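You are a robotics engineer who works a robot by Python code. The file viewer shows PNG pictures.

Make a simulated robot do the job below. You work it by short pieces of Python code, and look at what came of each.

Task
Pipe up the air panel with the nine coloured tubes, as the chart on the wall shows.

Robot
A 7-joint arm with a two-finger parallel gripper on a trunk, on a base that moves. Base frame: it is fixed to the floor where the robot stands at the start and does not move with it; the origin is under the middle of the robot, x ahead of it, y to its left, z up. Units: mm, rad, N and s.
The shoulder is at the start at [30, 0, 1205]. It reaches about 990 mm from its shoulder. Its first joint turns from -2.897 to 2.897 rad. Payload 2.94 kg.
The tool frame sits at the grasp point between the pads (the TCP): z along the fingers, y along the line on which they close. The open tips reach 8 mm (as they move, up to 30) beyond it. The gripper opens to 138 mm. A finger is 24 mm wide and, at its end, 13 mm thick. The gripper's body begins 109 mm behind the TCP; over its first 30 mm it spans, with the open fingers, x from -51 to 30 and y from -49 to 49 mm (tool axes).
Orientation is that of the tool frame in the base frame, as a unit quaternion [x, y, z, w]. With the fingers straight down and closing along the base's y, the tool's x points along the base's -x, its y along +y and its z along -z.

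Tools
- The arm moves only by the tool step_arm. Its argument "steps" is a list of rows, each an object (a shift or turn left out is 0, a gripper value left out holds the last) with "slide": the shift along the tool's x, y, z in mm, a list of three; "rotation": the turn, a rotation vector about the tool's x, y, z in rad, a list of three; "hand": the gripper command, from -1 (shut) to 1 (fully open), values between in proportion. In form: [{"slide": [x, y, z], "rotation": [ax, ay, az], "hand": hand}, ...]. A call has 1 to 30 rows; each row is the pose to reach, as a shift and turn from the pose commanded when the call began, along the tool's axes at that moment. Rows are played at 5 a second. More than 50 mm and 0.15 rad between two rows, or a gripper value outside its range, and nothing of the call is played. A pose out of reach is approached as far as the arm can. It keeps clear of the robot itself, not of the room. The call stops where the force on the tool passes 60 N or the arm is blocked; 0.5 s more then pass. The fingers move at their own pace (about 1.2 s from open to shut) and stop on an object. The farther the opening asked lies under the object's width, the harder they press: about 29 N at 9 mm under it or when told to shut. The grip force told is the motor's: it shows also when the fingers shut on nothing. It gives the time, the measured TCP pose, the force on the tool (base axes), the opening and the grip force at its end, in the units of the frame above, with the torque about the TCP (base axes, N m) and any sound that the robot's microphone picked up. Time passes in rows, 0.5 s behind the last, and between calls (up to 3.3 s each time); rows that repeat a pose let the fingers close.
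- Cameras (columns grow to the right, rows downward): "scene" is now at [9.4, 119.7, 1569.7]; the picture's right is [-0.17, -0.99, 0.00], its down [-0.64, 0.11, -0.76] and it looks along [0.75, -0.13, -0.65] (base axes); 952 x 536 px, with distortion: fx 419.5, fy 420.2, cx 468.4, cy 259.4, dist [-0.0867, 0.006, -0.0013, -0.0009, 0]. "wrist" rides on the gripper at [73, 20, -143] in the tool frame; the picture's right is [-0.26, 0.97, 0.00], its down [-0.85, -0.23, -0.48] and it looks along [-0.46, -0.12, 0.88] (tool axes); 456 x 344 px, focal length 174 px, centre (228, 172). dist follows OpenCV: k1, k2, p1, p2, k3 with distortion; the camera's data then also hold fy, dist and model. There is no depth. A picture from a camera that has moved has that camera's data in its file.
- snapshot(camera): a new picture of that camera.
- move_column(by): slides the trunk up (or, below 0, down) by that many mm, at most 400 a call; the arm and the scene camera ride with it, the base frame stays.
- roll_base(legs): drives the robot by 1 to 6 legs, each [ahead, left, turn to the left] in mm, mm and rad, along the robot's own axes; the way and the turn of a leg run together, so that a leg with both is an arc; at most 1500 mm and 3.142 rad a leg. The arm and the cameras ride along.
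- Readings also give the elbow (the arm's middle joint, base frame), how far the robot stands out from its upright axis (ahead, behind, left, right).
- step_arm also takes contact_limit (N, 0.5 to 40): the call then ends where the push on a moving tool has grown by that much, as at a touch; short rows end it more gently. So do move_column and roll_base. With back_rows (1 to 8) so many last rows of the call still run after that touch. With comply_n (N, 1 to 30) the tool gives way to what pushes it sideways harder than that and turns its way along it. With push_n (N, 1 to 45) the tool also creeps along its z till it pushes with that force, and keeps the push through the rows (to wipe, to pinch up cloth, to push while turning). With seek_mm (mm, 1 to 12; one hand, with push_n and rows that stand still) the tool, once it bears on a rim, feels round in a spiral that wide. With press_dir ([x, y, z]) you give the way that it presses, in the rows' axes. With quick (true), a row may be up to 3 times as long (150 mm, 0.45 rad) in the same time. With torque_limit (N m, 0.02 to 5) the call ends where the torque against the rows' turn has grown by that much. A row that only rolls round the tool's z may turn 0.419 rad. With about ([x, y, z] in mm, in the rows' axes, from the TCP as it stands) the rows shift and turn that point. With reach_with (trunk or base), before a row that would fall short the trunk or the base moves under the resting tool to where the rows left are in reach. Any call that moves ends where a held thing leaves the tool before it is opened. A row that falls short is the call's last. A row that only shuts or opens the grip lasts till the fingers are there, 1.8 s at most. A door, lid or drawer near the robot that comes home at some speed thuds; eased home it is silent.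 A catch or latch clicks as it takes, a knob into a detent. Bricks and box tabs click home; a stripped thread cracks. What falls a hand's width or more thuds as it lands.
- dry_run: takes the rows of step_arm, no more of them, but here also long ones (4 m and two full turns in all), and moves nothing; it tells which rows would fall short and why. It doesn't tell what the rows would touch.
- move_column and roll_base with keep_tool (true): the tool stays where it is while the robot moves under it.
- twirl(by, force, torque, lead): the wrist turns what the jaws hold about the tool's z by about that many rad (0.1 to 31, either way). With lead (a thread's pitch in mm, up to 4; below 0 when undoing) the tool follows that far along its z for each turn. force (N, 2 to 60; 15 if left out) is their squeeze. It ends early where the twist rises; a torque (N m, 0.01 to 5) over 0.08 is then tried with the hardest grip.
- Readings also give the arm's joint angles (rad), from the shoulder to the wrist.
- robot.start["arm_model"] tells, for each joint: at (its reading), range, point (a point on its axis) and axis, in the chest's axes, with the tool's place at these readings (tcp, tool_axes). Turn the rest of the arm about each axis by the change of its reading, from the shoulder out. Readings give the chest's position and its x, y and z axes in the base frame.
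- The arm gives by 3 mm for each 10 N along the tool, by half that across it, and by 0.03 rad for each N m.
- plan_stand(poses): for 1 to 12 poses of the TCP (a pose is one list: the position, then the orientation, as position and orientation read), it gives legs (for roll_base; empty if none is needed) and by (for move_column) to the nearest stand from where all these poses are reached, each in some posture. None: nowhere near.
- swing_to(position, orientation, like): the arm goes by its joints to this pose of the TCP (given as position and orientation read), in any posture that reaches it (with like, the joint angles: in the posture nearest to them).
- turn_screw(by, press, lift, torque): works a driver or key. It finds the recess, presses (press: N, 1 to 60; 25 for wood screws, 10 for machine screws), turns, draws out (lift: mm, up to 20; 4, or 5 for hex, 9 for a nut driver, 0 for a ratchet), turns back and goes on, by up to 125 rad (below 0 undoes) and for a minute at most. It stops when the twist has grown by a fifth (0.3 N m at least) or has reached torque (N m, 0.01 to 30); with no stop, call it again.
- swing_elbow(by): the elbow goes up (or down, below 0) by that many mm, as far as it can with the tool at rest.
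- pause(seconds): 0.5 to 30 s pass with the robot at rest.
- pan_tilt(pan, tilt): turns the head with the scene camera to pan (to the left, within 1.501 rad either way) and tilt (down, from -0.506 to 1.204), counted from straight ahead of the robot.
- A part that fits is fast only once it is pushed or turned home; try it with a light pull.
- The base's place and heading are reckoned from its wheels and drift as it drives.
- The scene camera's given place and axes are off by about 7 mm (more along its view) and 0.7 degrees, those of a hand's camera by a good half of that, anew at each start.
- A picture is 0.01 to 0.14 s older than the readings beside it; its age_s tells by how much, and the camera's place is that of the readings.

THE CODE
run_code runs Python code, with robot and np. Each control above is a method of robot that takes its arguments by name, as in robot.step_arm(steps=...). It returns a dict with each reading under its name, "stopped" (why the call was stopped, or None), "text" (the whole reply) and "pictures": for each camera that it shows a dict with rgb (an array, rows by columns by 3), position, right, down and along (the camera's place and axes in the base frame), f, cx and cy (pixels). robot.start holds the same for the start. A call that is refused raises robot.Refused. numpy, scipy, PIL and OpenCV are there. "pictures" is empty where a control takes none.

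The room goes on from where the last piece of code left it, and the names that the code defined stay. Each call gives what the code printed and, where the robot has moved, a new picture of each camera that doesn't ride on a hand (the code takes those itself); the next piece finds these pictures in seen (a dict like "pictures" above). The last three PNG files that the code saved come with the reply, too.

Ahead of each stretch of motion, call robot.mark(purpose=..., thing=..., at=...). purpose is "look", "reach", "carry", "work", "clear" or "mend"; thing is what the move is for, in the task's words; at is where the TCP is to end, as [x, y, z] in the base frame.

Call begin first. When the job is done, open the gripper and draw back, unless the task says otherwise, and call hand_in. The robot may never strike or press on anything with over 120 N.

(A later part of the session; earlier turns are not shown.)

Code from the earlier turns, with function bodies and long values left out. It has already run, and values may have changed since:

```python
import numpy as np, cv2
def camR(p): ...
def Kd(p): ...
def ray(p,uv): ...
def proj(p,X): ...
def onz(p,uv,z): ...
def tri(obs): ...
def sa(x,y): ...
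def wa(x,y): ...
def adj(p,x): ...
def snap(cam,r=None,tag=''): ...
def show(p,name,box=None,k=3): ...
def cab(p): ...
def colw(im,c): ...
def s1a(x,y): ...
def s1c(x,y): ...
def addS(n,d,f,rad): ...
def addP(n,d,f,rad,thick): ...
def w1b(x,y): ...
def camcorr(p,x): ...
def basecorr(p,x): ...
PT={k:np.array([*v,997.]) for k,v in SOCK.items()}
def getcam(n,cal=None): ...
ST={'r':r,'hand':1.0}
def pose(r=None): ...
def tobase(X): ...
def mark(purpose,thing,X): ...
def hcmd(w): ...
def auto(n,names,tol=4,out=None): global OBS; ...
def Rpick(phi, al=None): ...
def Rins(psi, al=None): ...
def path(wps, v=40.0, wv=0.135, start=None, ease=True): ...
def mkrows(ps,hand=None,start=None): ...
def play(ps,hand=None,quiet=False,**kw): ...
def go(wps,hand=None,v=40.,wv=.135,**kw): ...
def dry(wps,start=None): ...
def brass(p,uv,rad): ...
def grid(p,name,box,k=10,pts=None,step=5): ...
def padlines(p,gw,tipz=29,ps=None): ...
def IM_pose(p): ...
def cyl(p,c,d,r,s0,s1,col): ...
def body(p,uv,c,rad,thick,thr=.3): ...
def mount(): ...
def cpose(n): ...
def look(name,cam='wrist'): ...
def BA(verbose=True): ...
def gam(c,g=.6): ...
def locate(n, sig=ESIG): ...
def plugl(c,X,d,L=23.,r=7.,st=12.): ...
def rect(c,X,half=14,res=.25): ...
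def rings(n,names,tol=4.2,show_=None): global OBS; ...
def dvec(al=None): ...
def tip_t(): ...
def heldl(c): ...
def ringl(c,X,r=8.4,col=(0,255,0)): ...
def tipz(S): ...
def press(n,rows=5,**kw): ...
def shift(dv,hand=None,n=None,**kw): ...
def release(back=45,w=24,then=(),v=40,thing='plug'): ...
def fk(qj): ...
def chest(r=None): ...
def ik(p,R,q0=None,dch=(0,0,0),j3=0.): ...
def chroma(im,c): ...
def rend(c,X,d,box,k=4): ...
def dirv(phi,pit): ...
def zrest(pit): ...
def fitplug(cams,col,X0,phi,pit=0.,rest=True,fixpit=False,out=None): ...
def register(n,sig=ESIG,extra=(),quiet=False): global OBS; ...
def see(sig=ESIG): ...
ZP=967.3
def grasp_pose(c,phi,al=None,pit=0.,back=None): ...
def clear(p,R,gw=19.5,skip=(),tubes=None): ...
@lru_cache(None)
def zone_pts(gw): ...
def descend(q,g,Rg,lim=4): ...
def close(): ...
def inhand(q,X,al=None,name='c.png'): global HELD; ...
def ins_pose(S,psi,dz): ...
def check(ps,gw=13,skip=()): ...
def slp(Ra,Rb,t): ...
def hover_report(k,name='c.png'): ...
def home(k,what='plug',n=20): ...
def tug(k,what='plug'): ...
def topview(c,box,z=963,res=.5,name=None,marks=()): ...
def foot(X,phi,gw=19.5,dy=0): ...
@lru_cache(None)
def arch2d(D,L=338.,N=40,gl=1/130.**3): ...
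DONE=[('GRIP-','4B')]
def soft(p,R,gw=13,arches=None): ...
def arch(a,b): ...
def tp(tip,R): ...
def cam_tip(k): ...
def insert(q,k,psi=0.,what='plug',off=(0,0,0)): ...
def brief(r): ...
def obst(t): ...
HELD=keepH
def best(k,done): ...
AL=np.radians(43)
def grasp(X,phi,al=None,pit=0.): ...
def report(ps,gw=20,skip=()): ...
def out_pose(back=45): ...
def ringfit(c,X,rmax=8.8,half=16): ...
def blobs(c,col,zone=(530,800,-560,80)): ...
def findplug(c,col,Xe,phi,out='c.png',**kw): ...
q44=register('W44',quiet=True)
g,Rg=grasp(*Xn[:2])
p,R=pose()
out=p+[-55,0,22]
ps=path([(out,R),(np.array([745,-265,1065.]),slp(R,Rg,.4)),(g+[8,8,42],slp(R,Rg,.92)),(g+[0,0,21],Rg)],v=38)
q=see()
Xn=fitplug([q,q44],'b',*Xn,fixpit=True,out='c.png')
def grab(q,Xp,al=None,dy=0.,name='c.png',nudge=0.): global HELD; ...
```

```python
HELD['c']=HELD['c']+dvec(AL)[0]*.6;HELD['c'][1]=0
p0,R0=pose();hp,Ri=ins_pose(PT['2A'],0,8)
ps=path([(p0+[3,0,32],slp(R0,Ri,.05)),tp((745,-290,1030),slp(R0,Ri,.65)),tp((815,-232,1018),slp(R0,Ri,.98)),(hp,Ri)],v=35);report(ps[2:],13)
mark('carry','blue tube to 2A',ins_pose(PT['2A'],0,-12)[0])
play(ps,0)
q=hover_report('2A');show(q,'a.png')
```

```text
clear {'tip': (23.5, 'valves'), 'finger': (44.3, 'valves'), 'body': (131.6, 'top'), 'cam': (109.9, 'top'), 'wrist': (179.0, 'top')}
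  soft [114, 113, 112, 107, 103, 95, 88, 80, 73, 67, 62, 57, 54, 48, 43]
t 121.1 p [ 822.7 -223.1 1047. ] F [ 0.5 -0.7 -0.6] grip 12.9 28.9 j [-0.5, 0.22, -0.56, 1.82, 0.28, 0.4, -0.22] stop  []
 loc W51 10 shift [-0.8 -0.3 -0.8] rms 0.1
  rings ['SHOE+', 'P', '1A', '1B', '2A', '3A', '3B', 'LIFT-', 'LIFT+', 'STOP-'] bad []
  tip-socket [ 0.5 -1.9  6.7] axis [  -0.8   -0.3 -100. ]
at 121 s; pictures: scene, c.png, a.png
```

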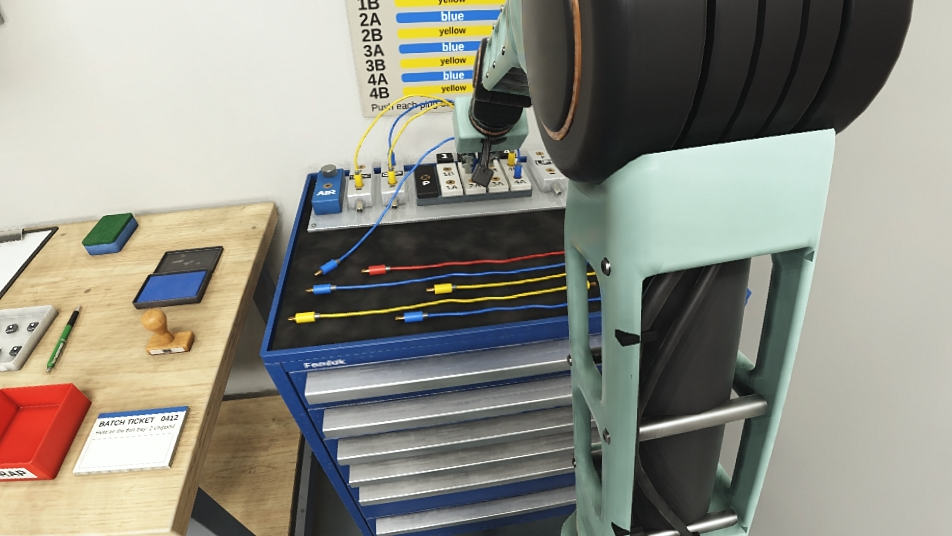

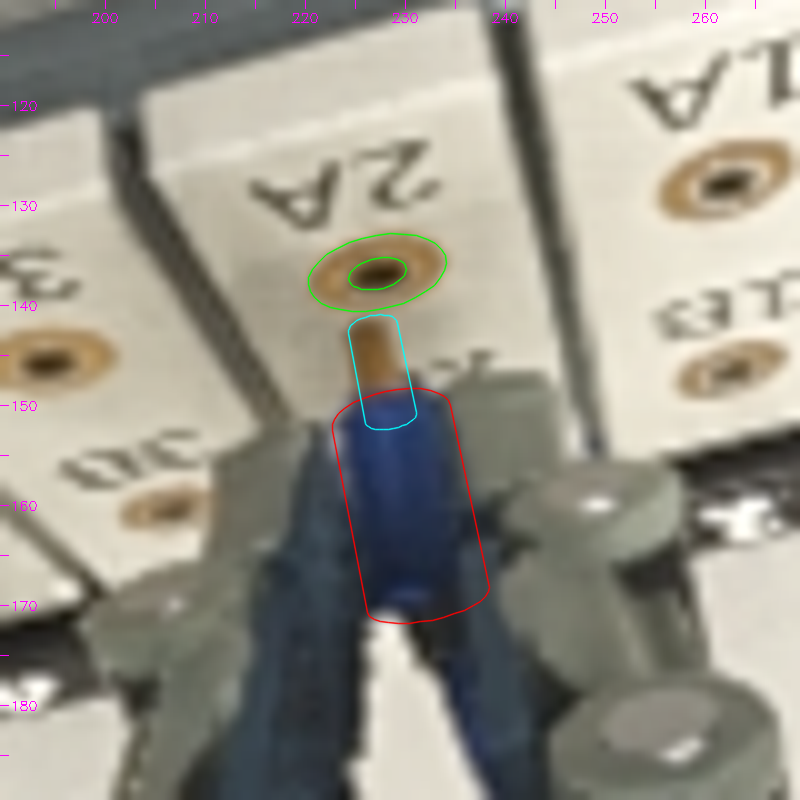

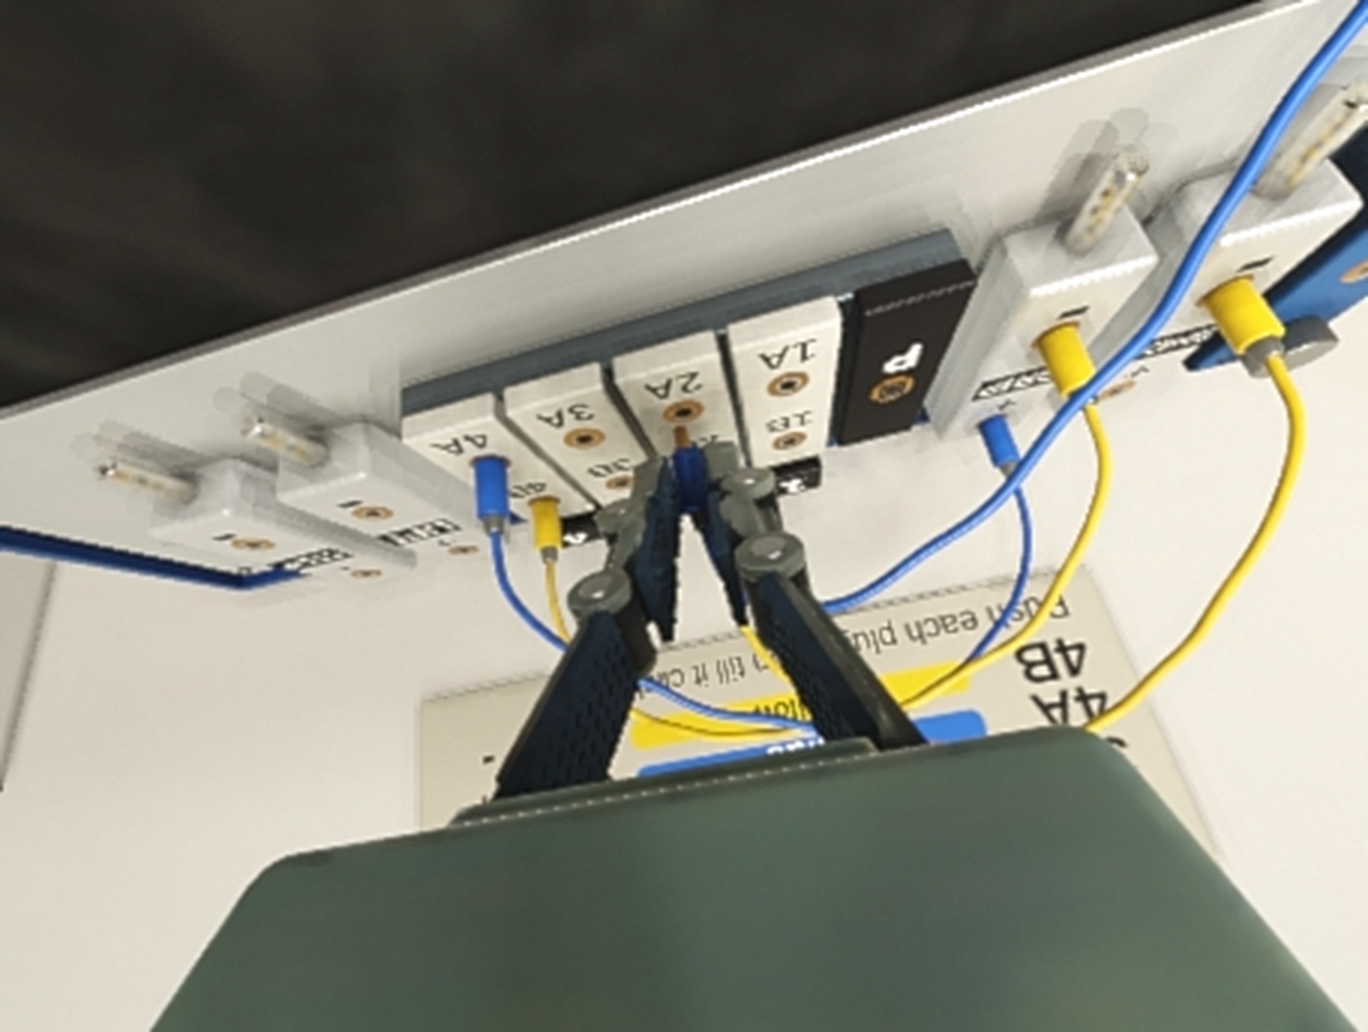

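```python
HELD['c'][1]=-.3
ok=insert(q,'2A',0,'blue plug')
q=hover_report('2A');sA=look('S52','scene')
Xf=fitplug([sA],'b',onz(sA,(328,266),ZP),np.radians(128),fixpit=True,out='a.png')
for al in(43,48):
    g,Rg=grasp(*Xf[:2],al=np.radians(al));print(al,clear(g,Rg),soft(g,Rg,20),ik(g,Rg,[0,.6,0,1.1,.5,1.6,1.5]),ik(g+[0,0,25],Rg,[0,.6,0,1.1,.5,1.6,1.5]))
```

```text
t 123.0 p [ 822.4 -220.6 1034.9] F [-1.5  0.   1.1] grip 12.9 28.8 j [-0.48, 0.22, -0.52, 1.86, 0.33, 0.34, -0.25] stop stopped in row 5: the force on the tool changed by as much as was aske []
 loc W52 7 shift [-0.4  0.   0.8] rms 0.13
  rings ['P', '1A', '1B', '2A', '3A', 'LIFT-', 'STOP-'] bad []
  cam tip [ 0.7  0.5 -5.6]  reading [ 0.   1.5 -4.4]
t 124.8 p [ 821.4 -222.8 1027.7] F [-2.5 -0.2 19.8] grip 12.9 29.5 j [-0.45, 0.22, -0.5, 1.89, 0.35, 0.29, -0.28] stop  ['mean force: [-1.3, -0.23, 12.93]', 'heard: snap']
  tip [ -0.1  -0.8 -11.1]
t 125.6 p [ 822.7 -220.9 1028.7] F [-0.3  0.6 -9.1] grip 12.9 28.9 j [-0.48, 0.23, -0.53, 1.85, 0.31, 0.36, -0.24] stop  []
  tip [ -0.4   0.9 -11. ] Fz -9.1
HOLDS
 loc W53 6 shift [-0.2  0.  -0.3] rms 0.1
  rings ['P', '1A', '1B', '3A', 'LIFT-', 'STOP-'] bad []
  tip-socket [  0.   -0.4 -11.6] axis [  -1.1   -0.2 -100. ]
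plug b [676.4  31.  967.3] phi 132.8 pitch 0.0 cost 68.4
43 {'tip': (119.2, 'cylL'), 'finger': (13.5, 'top'), 'body': (52.0, 'cylL'), 'cam': (126.3, 'SHOE-'), 'wrist': (52.4, 'GRIP-')} {'GRIP-/4B': 12.0, '4A/GRIP+': 37.0, '2B/SHOE-': 1.0} ([-0.16, 0.8, 0.0, 1.07, 0.67, 1.76, 0.95], 0.0) ([-0.16, 0.78, 0.0, 1.03, 0.68, 1.8, 0.98], 0.0)
48 {'tip': (119.6, 'cylL'), 'finger': (15.4, 'top'), 'body': (61.8, 'cylL'), 'cam': (137.5, 'SHOE-'), 'wrist': (69.2, 'GRIP-')} {'GRIP-/4B': 33.0, '4A/GRIP+': 62.0, '2B/SHOE-': 10.0} ([-0.18, 0.75, 0.0, 1.1, 0.61, 1.7, 0.96], 0.0) ([-0.18, 0.74, 0.0, 1.06, 0.61, 1.75, 1.0], 0.0)
at 126 s; pictures: scene, c.png, a.png
```

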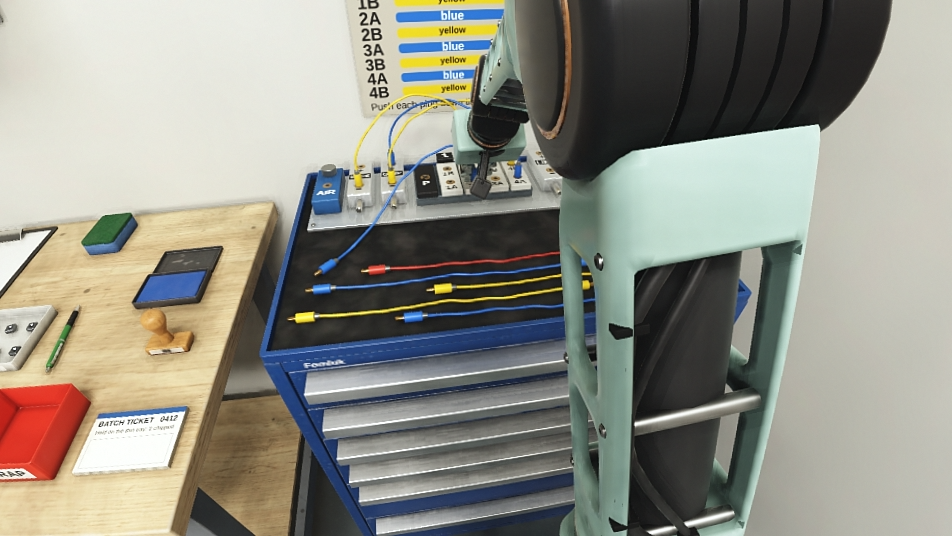

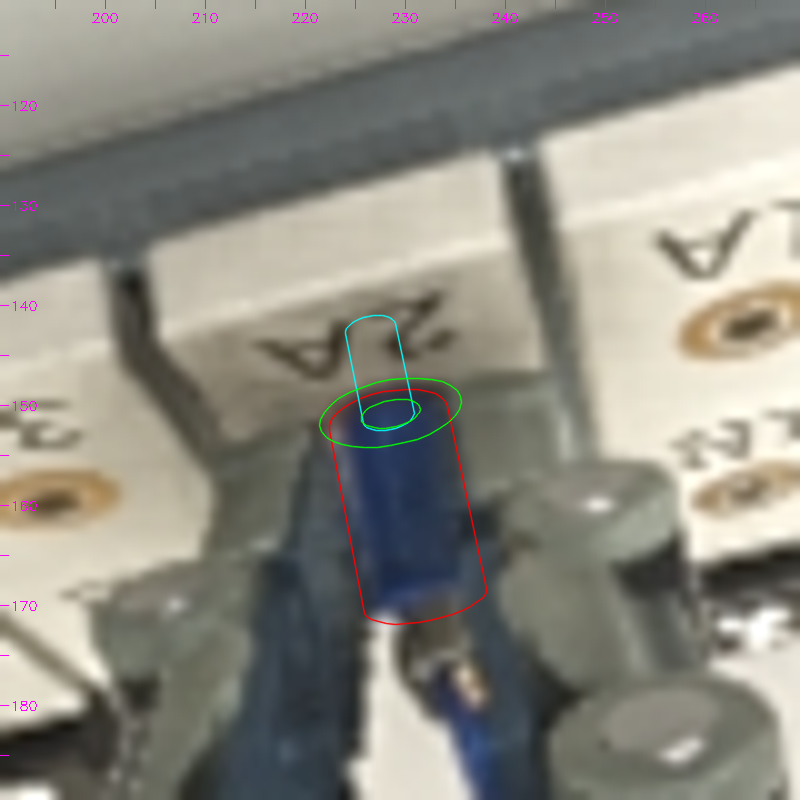

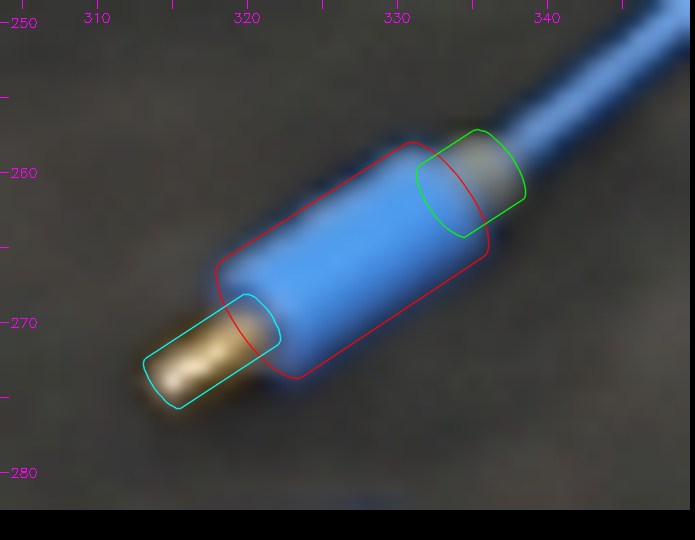

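```python
A2=np.radians(47)
g,Rg=grasp(*Xf[:2],al=A2);out,R=out_pose(55)
ps=path([(out,R),(np.array([725,-160,1100.]),slp(R,Rg,.35)),(np.array([692,-30,1070.]),slp(R,Rg,.82)),(g+[0,0,22],Rg)],v=40);report(ps[1:])
release(thing='blue plug in 2A',w=21)
mark('reach','free end of the blue tube',g)
play(ps,20.5)
q=see();Xn=fitplug([q,sA],'b',*Xf,out='c.png');Xn=fitplug([q],'b',*Xn[:2],fixpit=True);show(q,'a.png')
```

```text
clear {'tip': (48.5, '2A'), 'finger': (37.0, 'top'), 'body': (73.7, 'SHOE-'), 'cam': (143.3, 'top'), 'wrist': (74.1, 'wall')}
  soft [63, 82, 107, 117, 122, 126, 127, 114, 101, 89, 62, 34, 18]
t 130.7 p [ 688.8   17.9 1014.3] F [0.4 0.2 0.7] grip 20.6 0.2 j [-0.4, 0.78, -0.44, 1.05, 0.87, 1.87, 0.87] stop  []
 loc W54 1 shift [-0.4  0.5 -0.1] rms 0.05
  rings ['AIR'] bad []
plug b [676.5  30.7 967.4] phi 133.9 pitch -0.4 cost 184.0
plug b [676.9  30.3 967.3] phi 135.1 pitch 0.0 cost 124.2
at 131 s; pictures: scene, c.png, a.png
```

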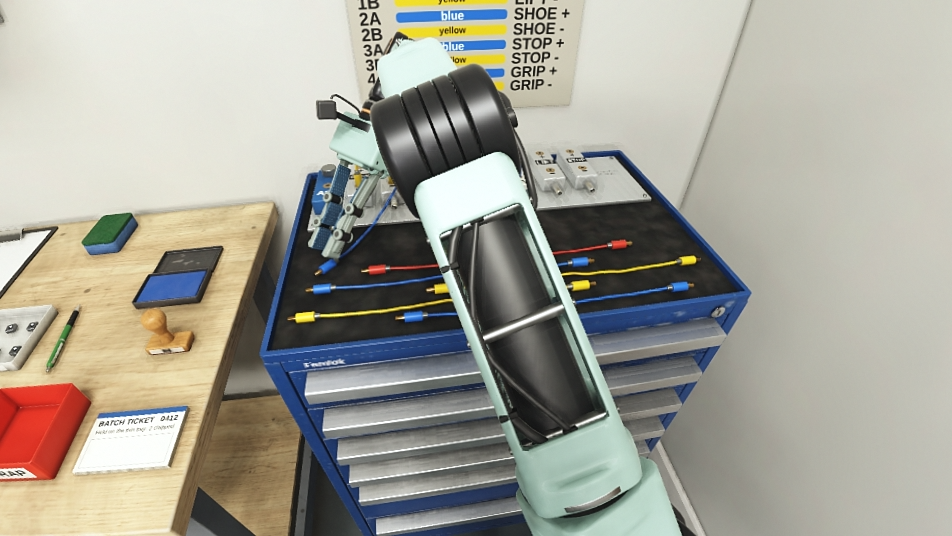

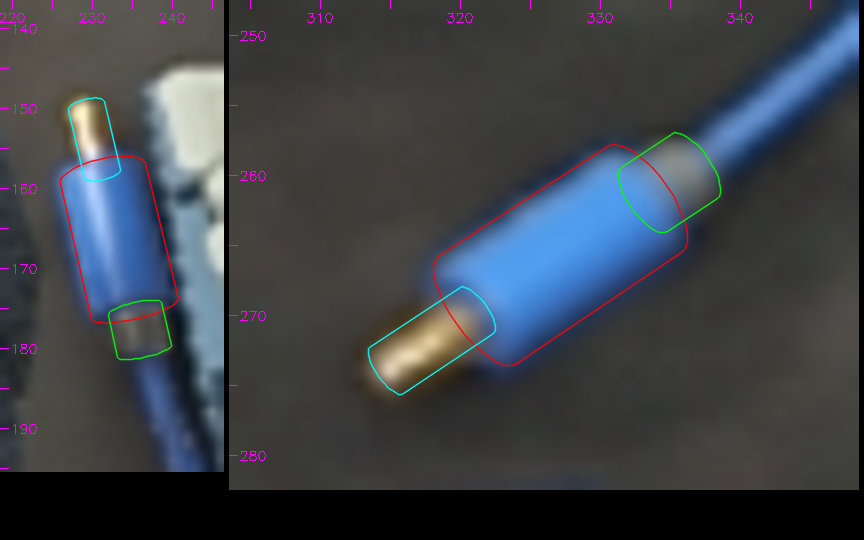

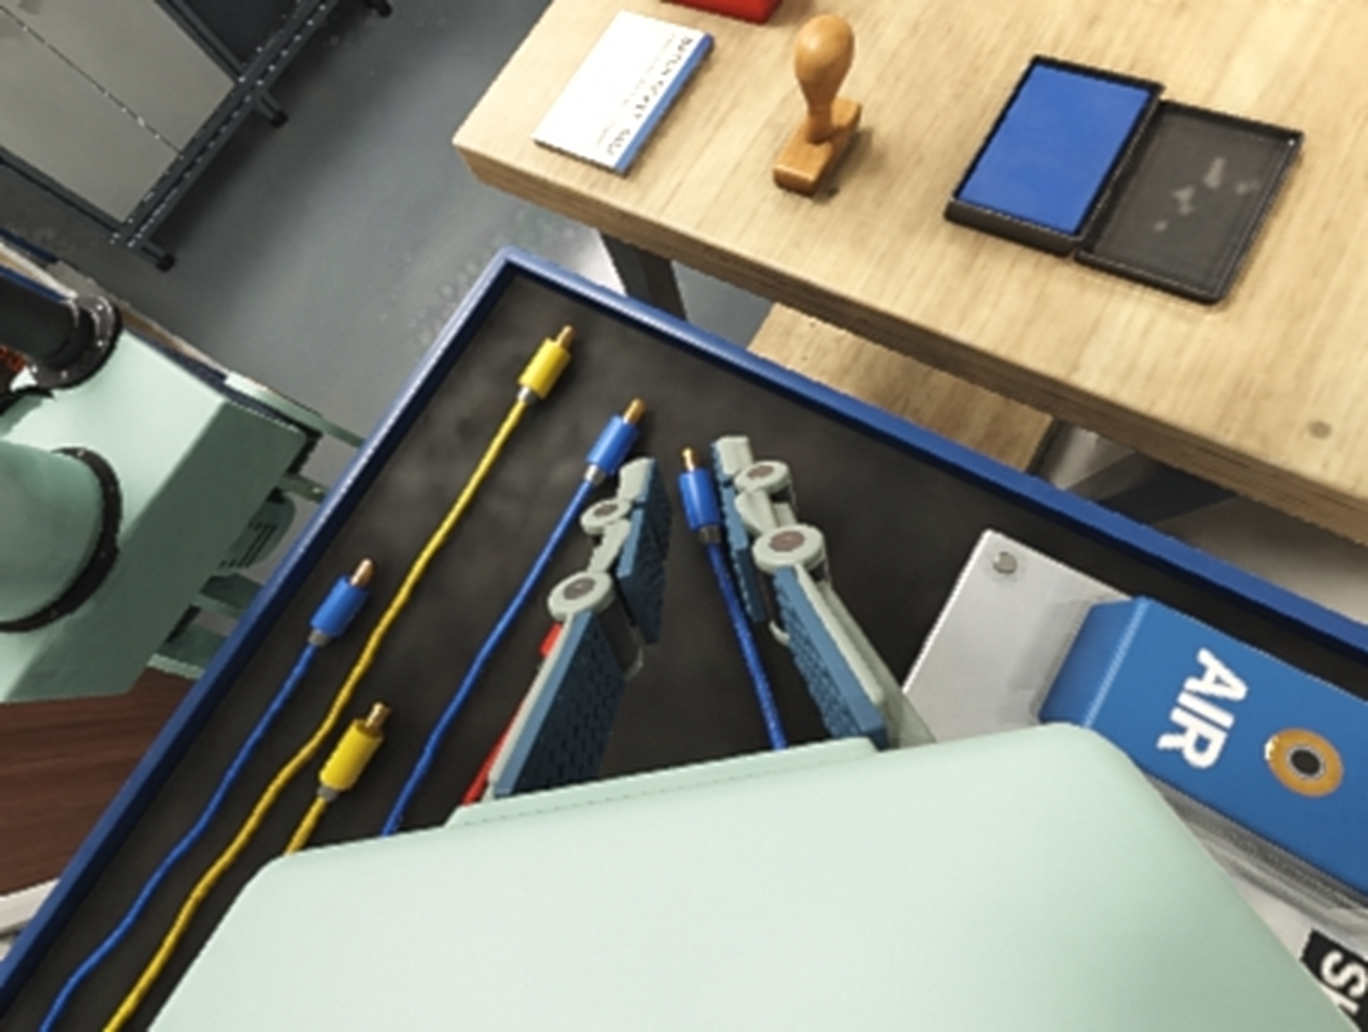

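```python
def grab(q,Xp,al=None,dy=0.,name='c.png',nudge=0.):
    global HELD
    al=AL if al is None else al
    X,phi,pit=Xp;n=np.array([-np.sin(phi),np.cos(phi),0])
    g,Rg=grasp(X+n*(dy+nudge)-[0,0,.3],phi,al,pit)
    if nudge:
        ps=[(g+n*nudge*a+[0,0,dz],Rg) for a,dz in((-1,15),(-1,10),(-.9,6.5),(-.4,5.5),(0,5),(0,2.5),(0,0))]
        r=robot.step_arm(steps=mkrows(ps,None,q['pose']),contact_limit=4);ST['r']=r;brief(r);print('  off',pose()[0]-g)
    else: r=descend(q,g,Rg)
    if r['stopped'] and pose()[0][2]-g[2]>2.8: print('STOPPED HIGH');return False
    r=close();q=see();inhand(q,X,al,name)
    dt,ht=dvec(al);c1=11.3*np.cos(al)+28.5*np.sin(al);hm=HELD['c']@ht
    h=-(c1-5.4)+.35*(hm+c1-7)
    HELD['c']=dt*(HELD['c']@dt+.7)+ht*h;print('  h used',round(h,1))
    ok=11.8<r['grip_width']<14.2
    print('GRIPPED' if ok else 'BAD GRIP');ST['q']=q;return ok
ok=grab(q,Xn,al=A2,name='b.png')
for psi in(-25,-32,-40):
    p_,R_=ins_pose(PT['SHOE+'],np.radians(psi),-12);print(psi,soft(p_,R_,21),clear(p_,R_,21),ik(p_,R_),ik(p_+[-12,12,60],R_))
print('knob',tri([(getcam('W3'),wa(1166,211)),(getcam('W4'),wa(1108,364)),(getcam('W35'),wa(962,141))]))
```

```text
t 132.1 p [690.3  17.3 988.3] F [0.5 0.7 3.5] grip 20.6 0.0 j [-0.4, 0.82, -0.43, 1.04, 0.85, 1.86, 0.82] stop  []
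  off [ 0.1  0.2 -0.6]
t 133.1 p [690.9  16.8 988.3] F [ 0.4 -0.8  0.6] grip 12.7 28.5 j [-0.4, 0.82, -0.43, 1.04, 0.85, 1.86, 0.82] stop  ['mean force: [-0.35, -0.47, 1.53]']
  rings [] bad []
  in hand d,h,y 19.4 -21.0 0.5
  h used -23.0
GRIPPED
-25 {'GRIP-/4B': 50.0, '4A/GRIP+': 36.0, '2B/SHOE-': -1.0} {'tip': (3.6, 'cylL'), 'finger': (8.2, 'knob'), 'body': (75.5, 'SHOE-'), 'cam': (77.9, 'top'), 'wrist': (131.5, 'wall')} ([-0.53, 0.71, -0.0, 1.11, -0.82, 0.96, 1.33], 0.0) ([-0.55, 0.68, -0.0, 0.99, -0.77, 1.09, 1.23], 0.0)
-32 {'GRIP-/4B': 54.0, '4A/GRIP+': 37.0, '2B/SHOE-': 4.0} {'tip': (3.6, 'cylL'), 'finger': (8.2, 'knob'), 'body': (78.6, 'SHOE-'), 'cam': (77.9, 'top'), 'wrist': (119.3, 'wall')} ([-0.55, 0.8, -0.0, 0.95, -0.82, 1.11, 1.39], 0.0) ([-0.58, 0.78, -0.0, 0.81, -0.78, 1.24, 1.28], 0.0)
-40 {'GRIP-/4B': 57.0, '4A/GRIP+': 39.0, '2B/SHOE-': 11.0} {'tip': (3.6, 'cylL'), 'finger': (8.2, 'knob'), 'body': (70.0, 'wall'), 'cam': (77.7, 'cylL'), 'wrist': (104.0, 'wall')} ([-0.57, 0.93, -0.0, 0.71, -0.81, 1.3, 1.41], 0.0) ([-0.59, 0.96, -0.0, 0.48, -0.79, 1.46, 1.29], 0.0)
knob (array([ 913.6,   43.4, 1007.7]), [0.5, 0.5, 0.5])
at 133 s; pictures: scene, b.png
```

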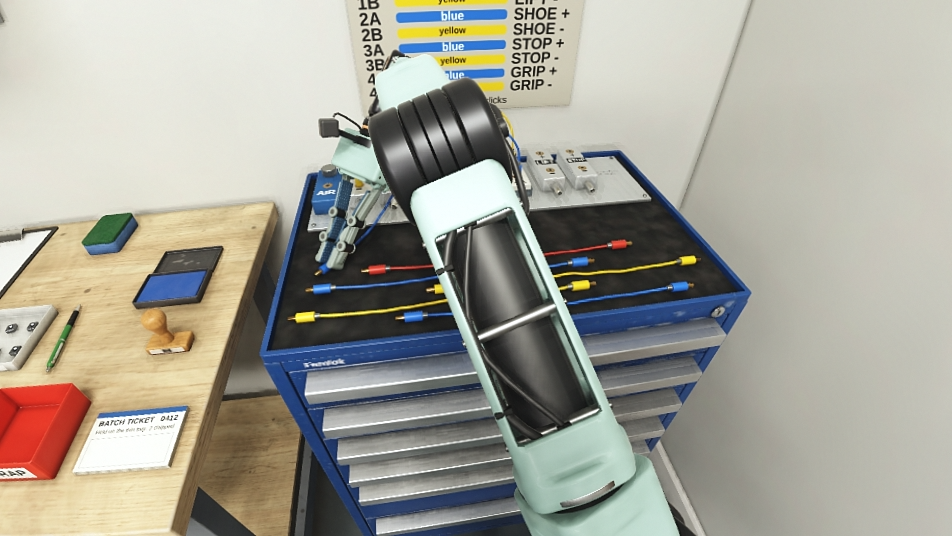

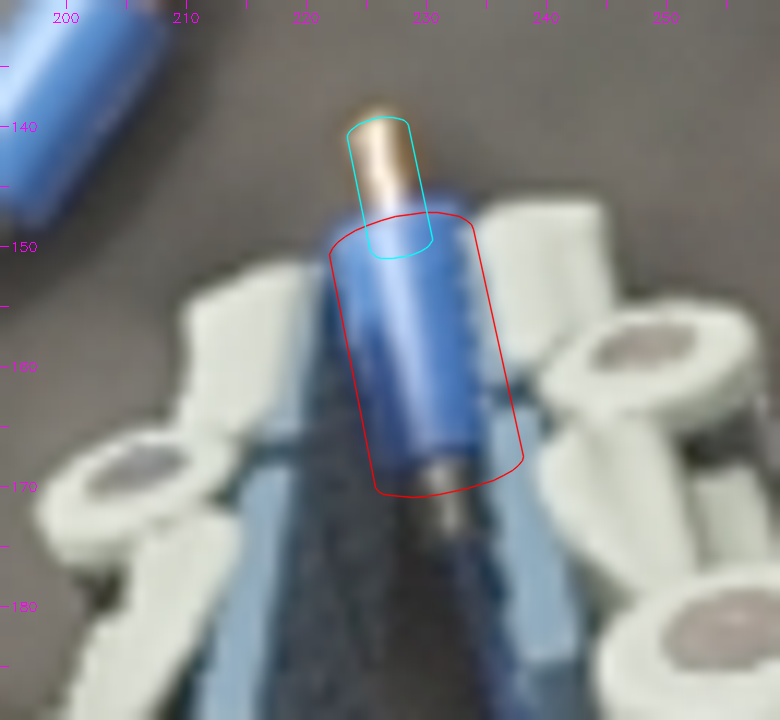

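```python
PSI=np.radians(-36)
p0,R0=pose();hp,Ri=ins_pose(PT['SHOE+'],PSI,8)
ps=path([(p0+[0,0,32],slp(R0,Ri,.05)),tp((755,22,1040),slp(R0,Ri,.65)),tp((850,28,1052),Ri),tp((918,-2,1046),Ri),tp((932,-15,1020),Ri),(hp,Ri)],v=35);report(ps[2:],13)
print(robot.dry_run(steps=mkrows(ps))['text'])
mark('carry','blue tube to SHOE +',ins_pose(PT['SHOE+'],PSI,-12)[0])
play(ps,0)
q=hover_report('SHOE+');show(q,'a.png');show(look('Sx','scene'),'b.png',(290,60,690,330),3.5)
```

```text
clear {'tip': (23.1, 'knob'), 'finger': (25.4, 'SHOE-'), 'body': (76.0, 'wall'), 'cam': (91.6, 'cylL'), 'wrist': (111.9, 'wall')}
  soft [83, 95, 109, 115, 100, 86, 73, 62, 49, 34, 24, 20, 15, 14]
every row is in reach
t 136.8 p [ 913.5    0.6 1047. ] F [-1.  -0.4 -1. ] grip 12.7 28.5 j [-0.86, 0.98, -0.85, 0.77, -0.04, 1.14, 1.1] stop  []
 loc W56 3 shift [1.5 1.4 0.1] rms 1.54
 loc W56 2 shift [1.2 1.3 0.1] rms 0.14
  rings ['AIR', 'SHOE+'] bad ['P']
  tip-socket [ 0.6 -0.3  7.1] axis [  -0.2   -0.1 -100. ]
at 137 s; pictures: scene, c.png, a.png, b.png
```

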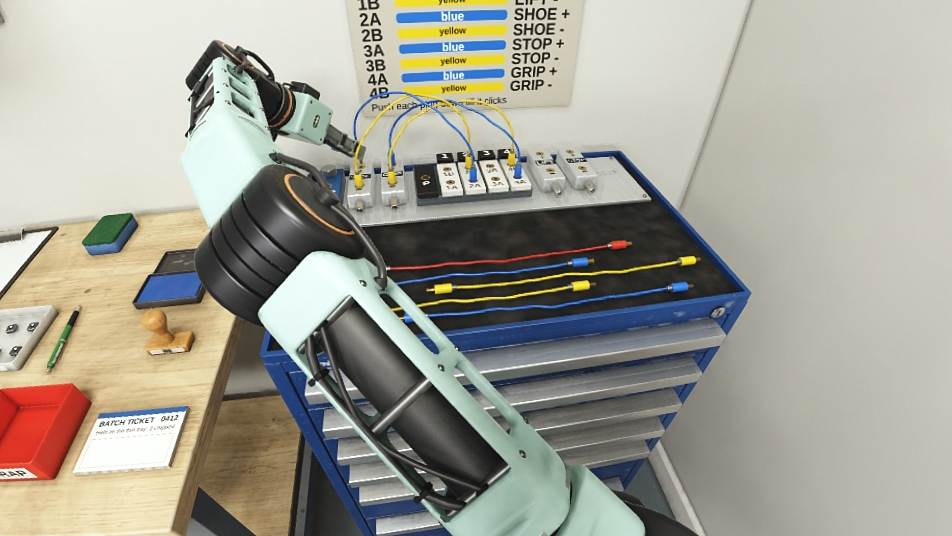

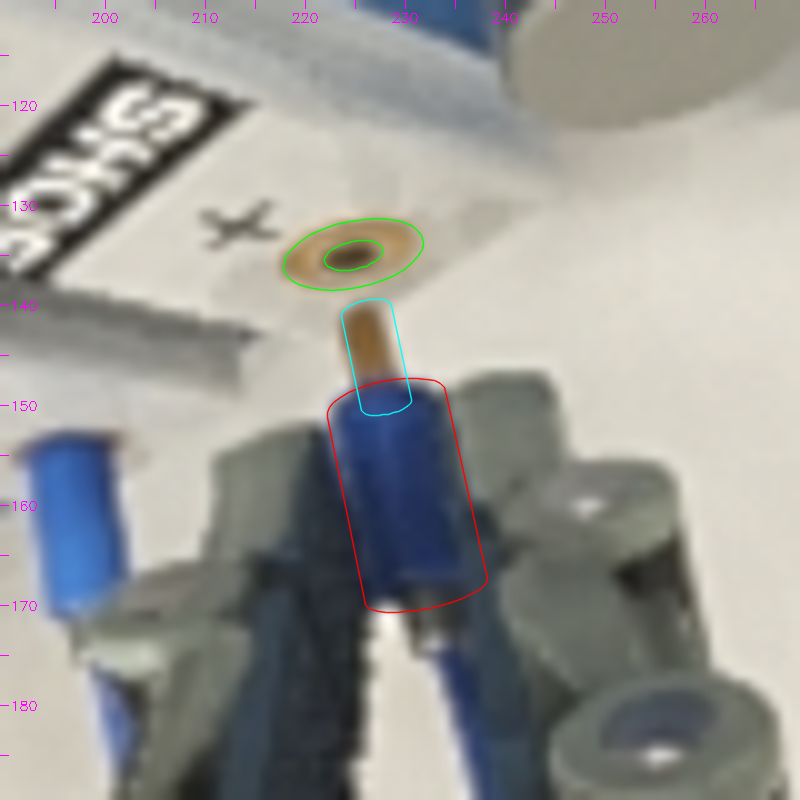

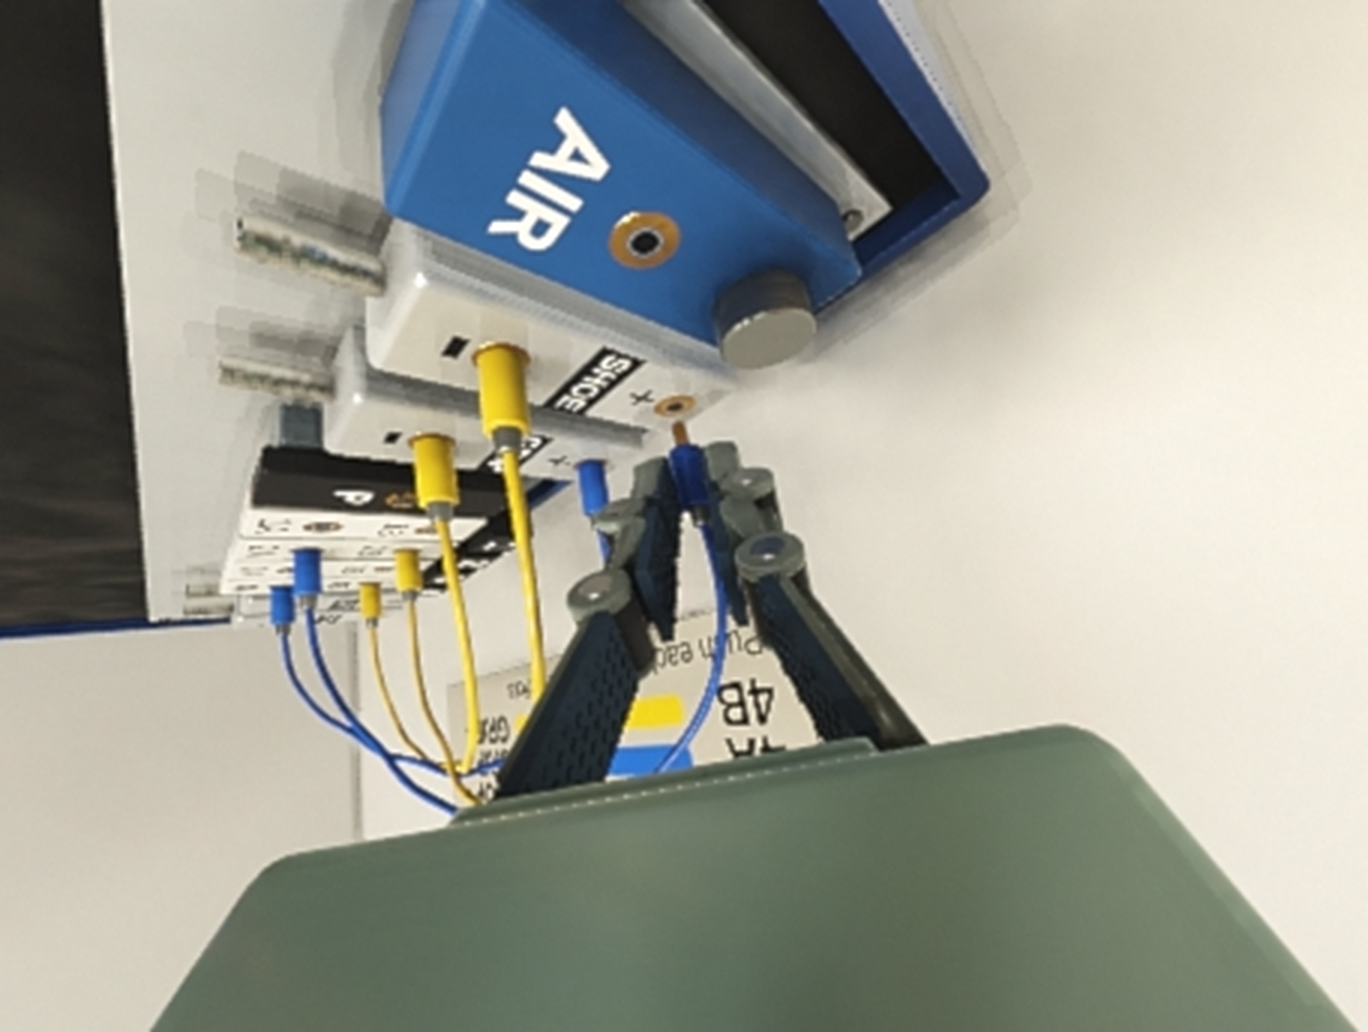

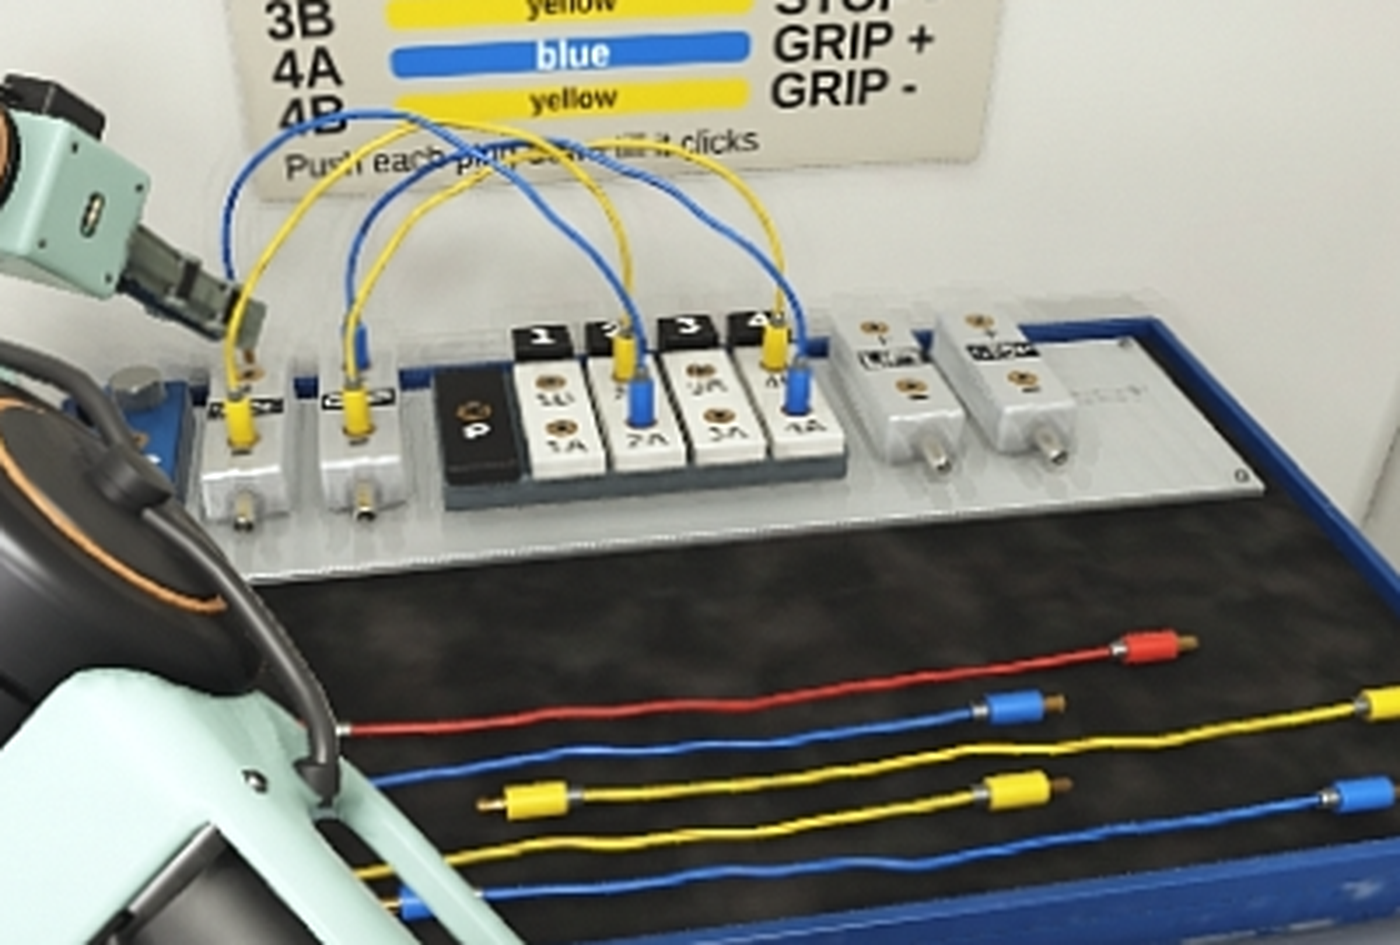

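```python
HELD['c'][1]=-.35
ok=insert(q,'SHOE+',PSI,'blue plug')
q=hover_report('SHOE+')
```

```text
t 138.4 p [ 913.9   -1.6 1034.1] F [-0.9  1.3 -0.2] grip 12.7 28.5 j [-0.87, 0.98, -0.85, 0.82, -0.04, 1.1, 1.11] stop stopped in row 5: the force on the tool changed by as much as was aske []
 loc W57 3 shift [ 0.2 -0.2  0.3] rms 1.5
 loc W57 2 shift [-0.2 -0.   0.4] rms 0.18
  rings ['AIR', 'SHOE+'] bad ['P']
  cam tip [-0.6  0.3 -5. ]  reading [-0.3 -0.5 -5. ]
t 140.2 p [ 912.3   -2.1 1027.3] F [-2.1  1.9 17.9] grip 12.7 28.6 j [-0.91, 0.98, -0.87, 0.88, -0.06, 1.04, 1.14] stop  ['mean force: [-1.6, 0.41, 11.96]', 'heard: snap']
  tip [ -0.2  -1.3 -10.9]
t 141.1 p [ 913.    -0.2 1029.2] F [-2.6  0.6 -6. ] grip 12.7 29.1 j [-0.88, 0.98, -0.85, 0.84, -0.04, 1.09, 1.11] stop  []
  tip [-1.   1.  -9.8] Fz -6.0
HOLDS
 loc W58 2 shift [-0.5 -0.2 -0.5] rms 1.68
 loc W58 1 shift [-0.8 -0.3 -0.6] rms 0.07
  rings ['AIR'] bad ['P']
  tip-socket [ -0.3  -0.8 -11.3] axis [  -0.6    0.  -100. ]
at 141 s; pictures: scene, c.png
```

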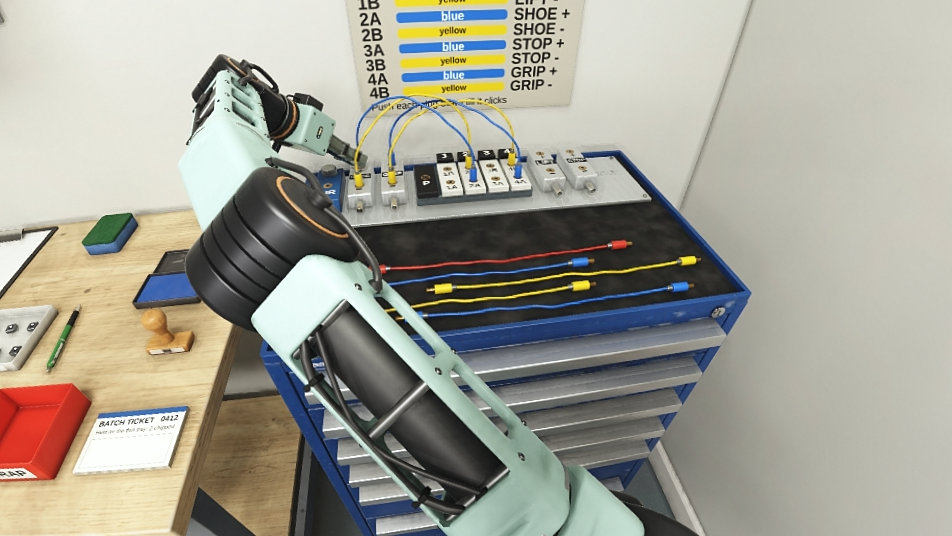

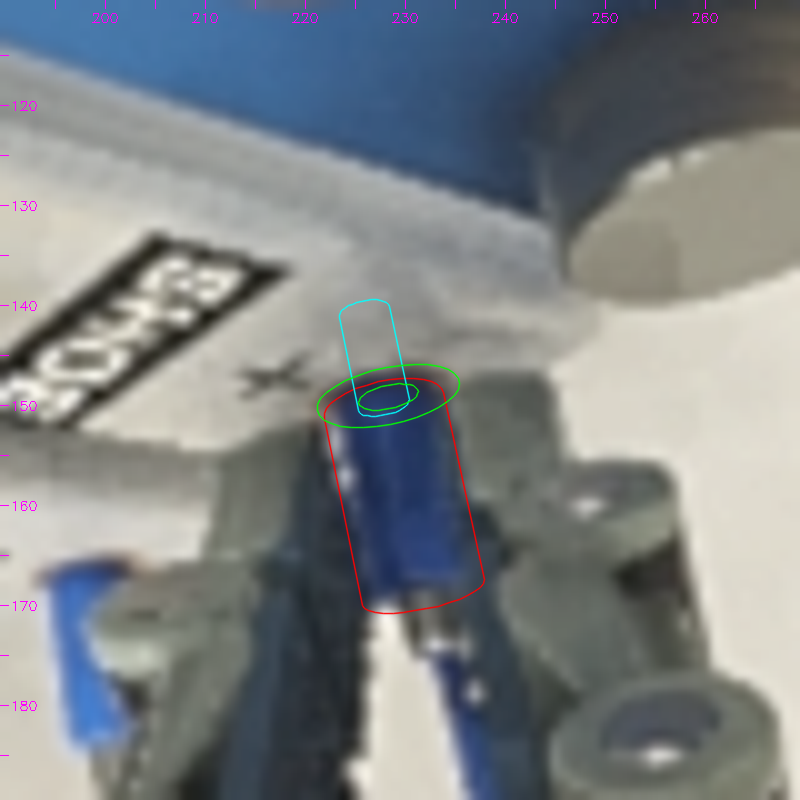

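```python
DONE.append(('2A','SHOE+'))
Xn=(np.array([658,-45,ZP]),np.pi/2,0.)
g,Rg=grasp(*Xn[:2]);out,R=out_pose(60)
ps=path([(out,R),(np.array([785,35,1085.]),slp(R,Rg,.2)),(np.array([678,-35,1060.]),slp(R,Rg,.8)),(g+[0,0,21],Rg)],v=40);report(ps[1:])
release(thing='blue plug in SHOE +',w=21)
mark('reach','left plug of the red tube',g)
play(ps,19.5)
q=see();Xn=fitplug([q],'r',*Xn,fixpit=True,out='c.png');show(q,'a.png')
```

```text
clear {'tip': (24.7, 'SHOE-'), 'finger': (34.5, 'top'), 'body': (82.4, 'top'), 'cam': (130.1, 'top'), 'wrist': (129.6, 'top')}
  soft [18, 19, 53, 72, 84, 96, 107, 116, 123, 131, 137, 141, 142, 141, 141]
t 145.8 p [ 658.3  -65.3 1010. ] F [-0.5 -1.2  0. ] grip 18.7 0.2 j [-0.51, 0.37, -0.72, 1.83, 1.06, 1.43, 0.98] stop  []
 loc W59 1 shift [ 0.2 -0.5 -0.2] rms 0.08
  rings ['AIR'] bad []
plug r [656.9 -45.  967.3] phi 90.5 pitch 0.0 cost 64.7
at 146 s; pictures: scene, c.png, a.png
```

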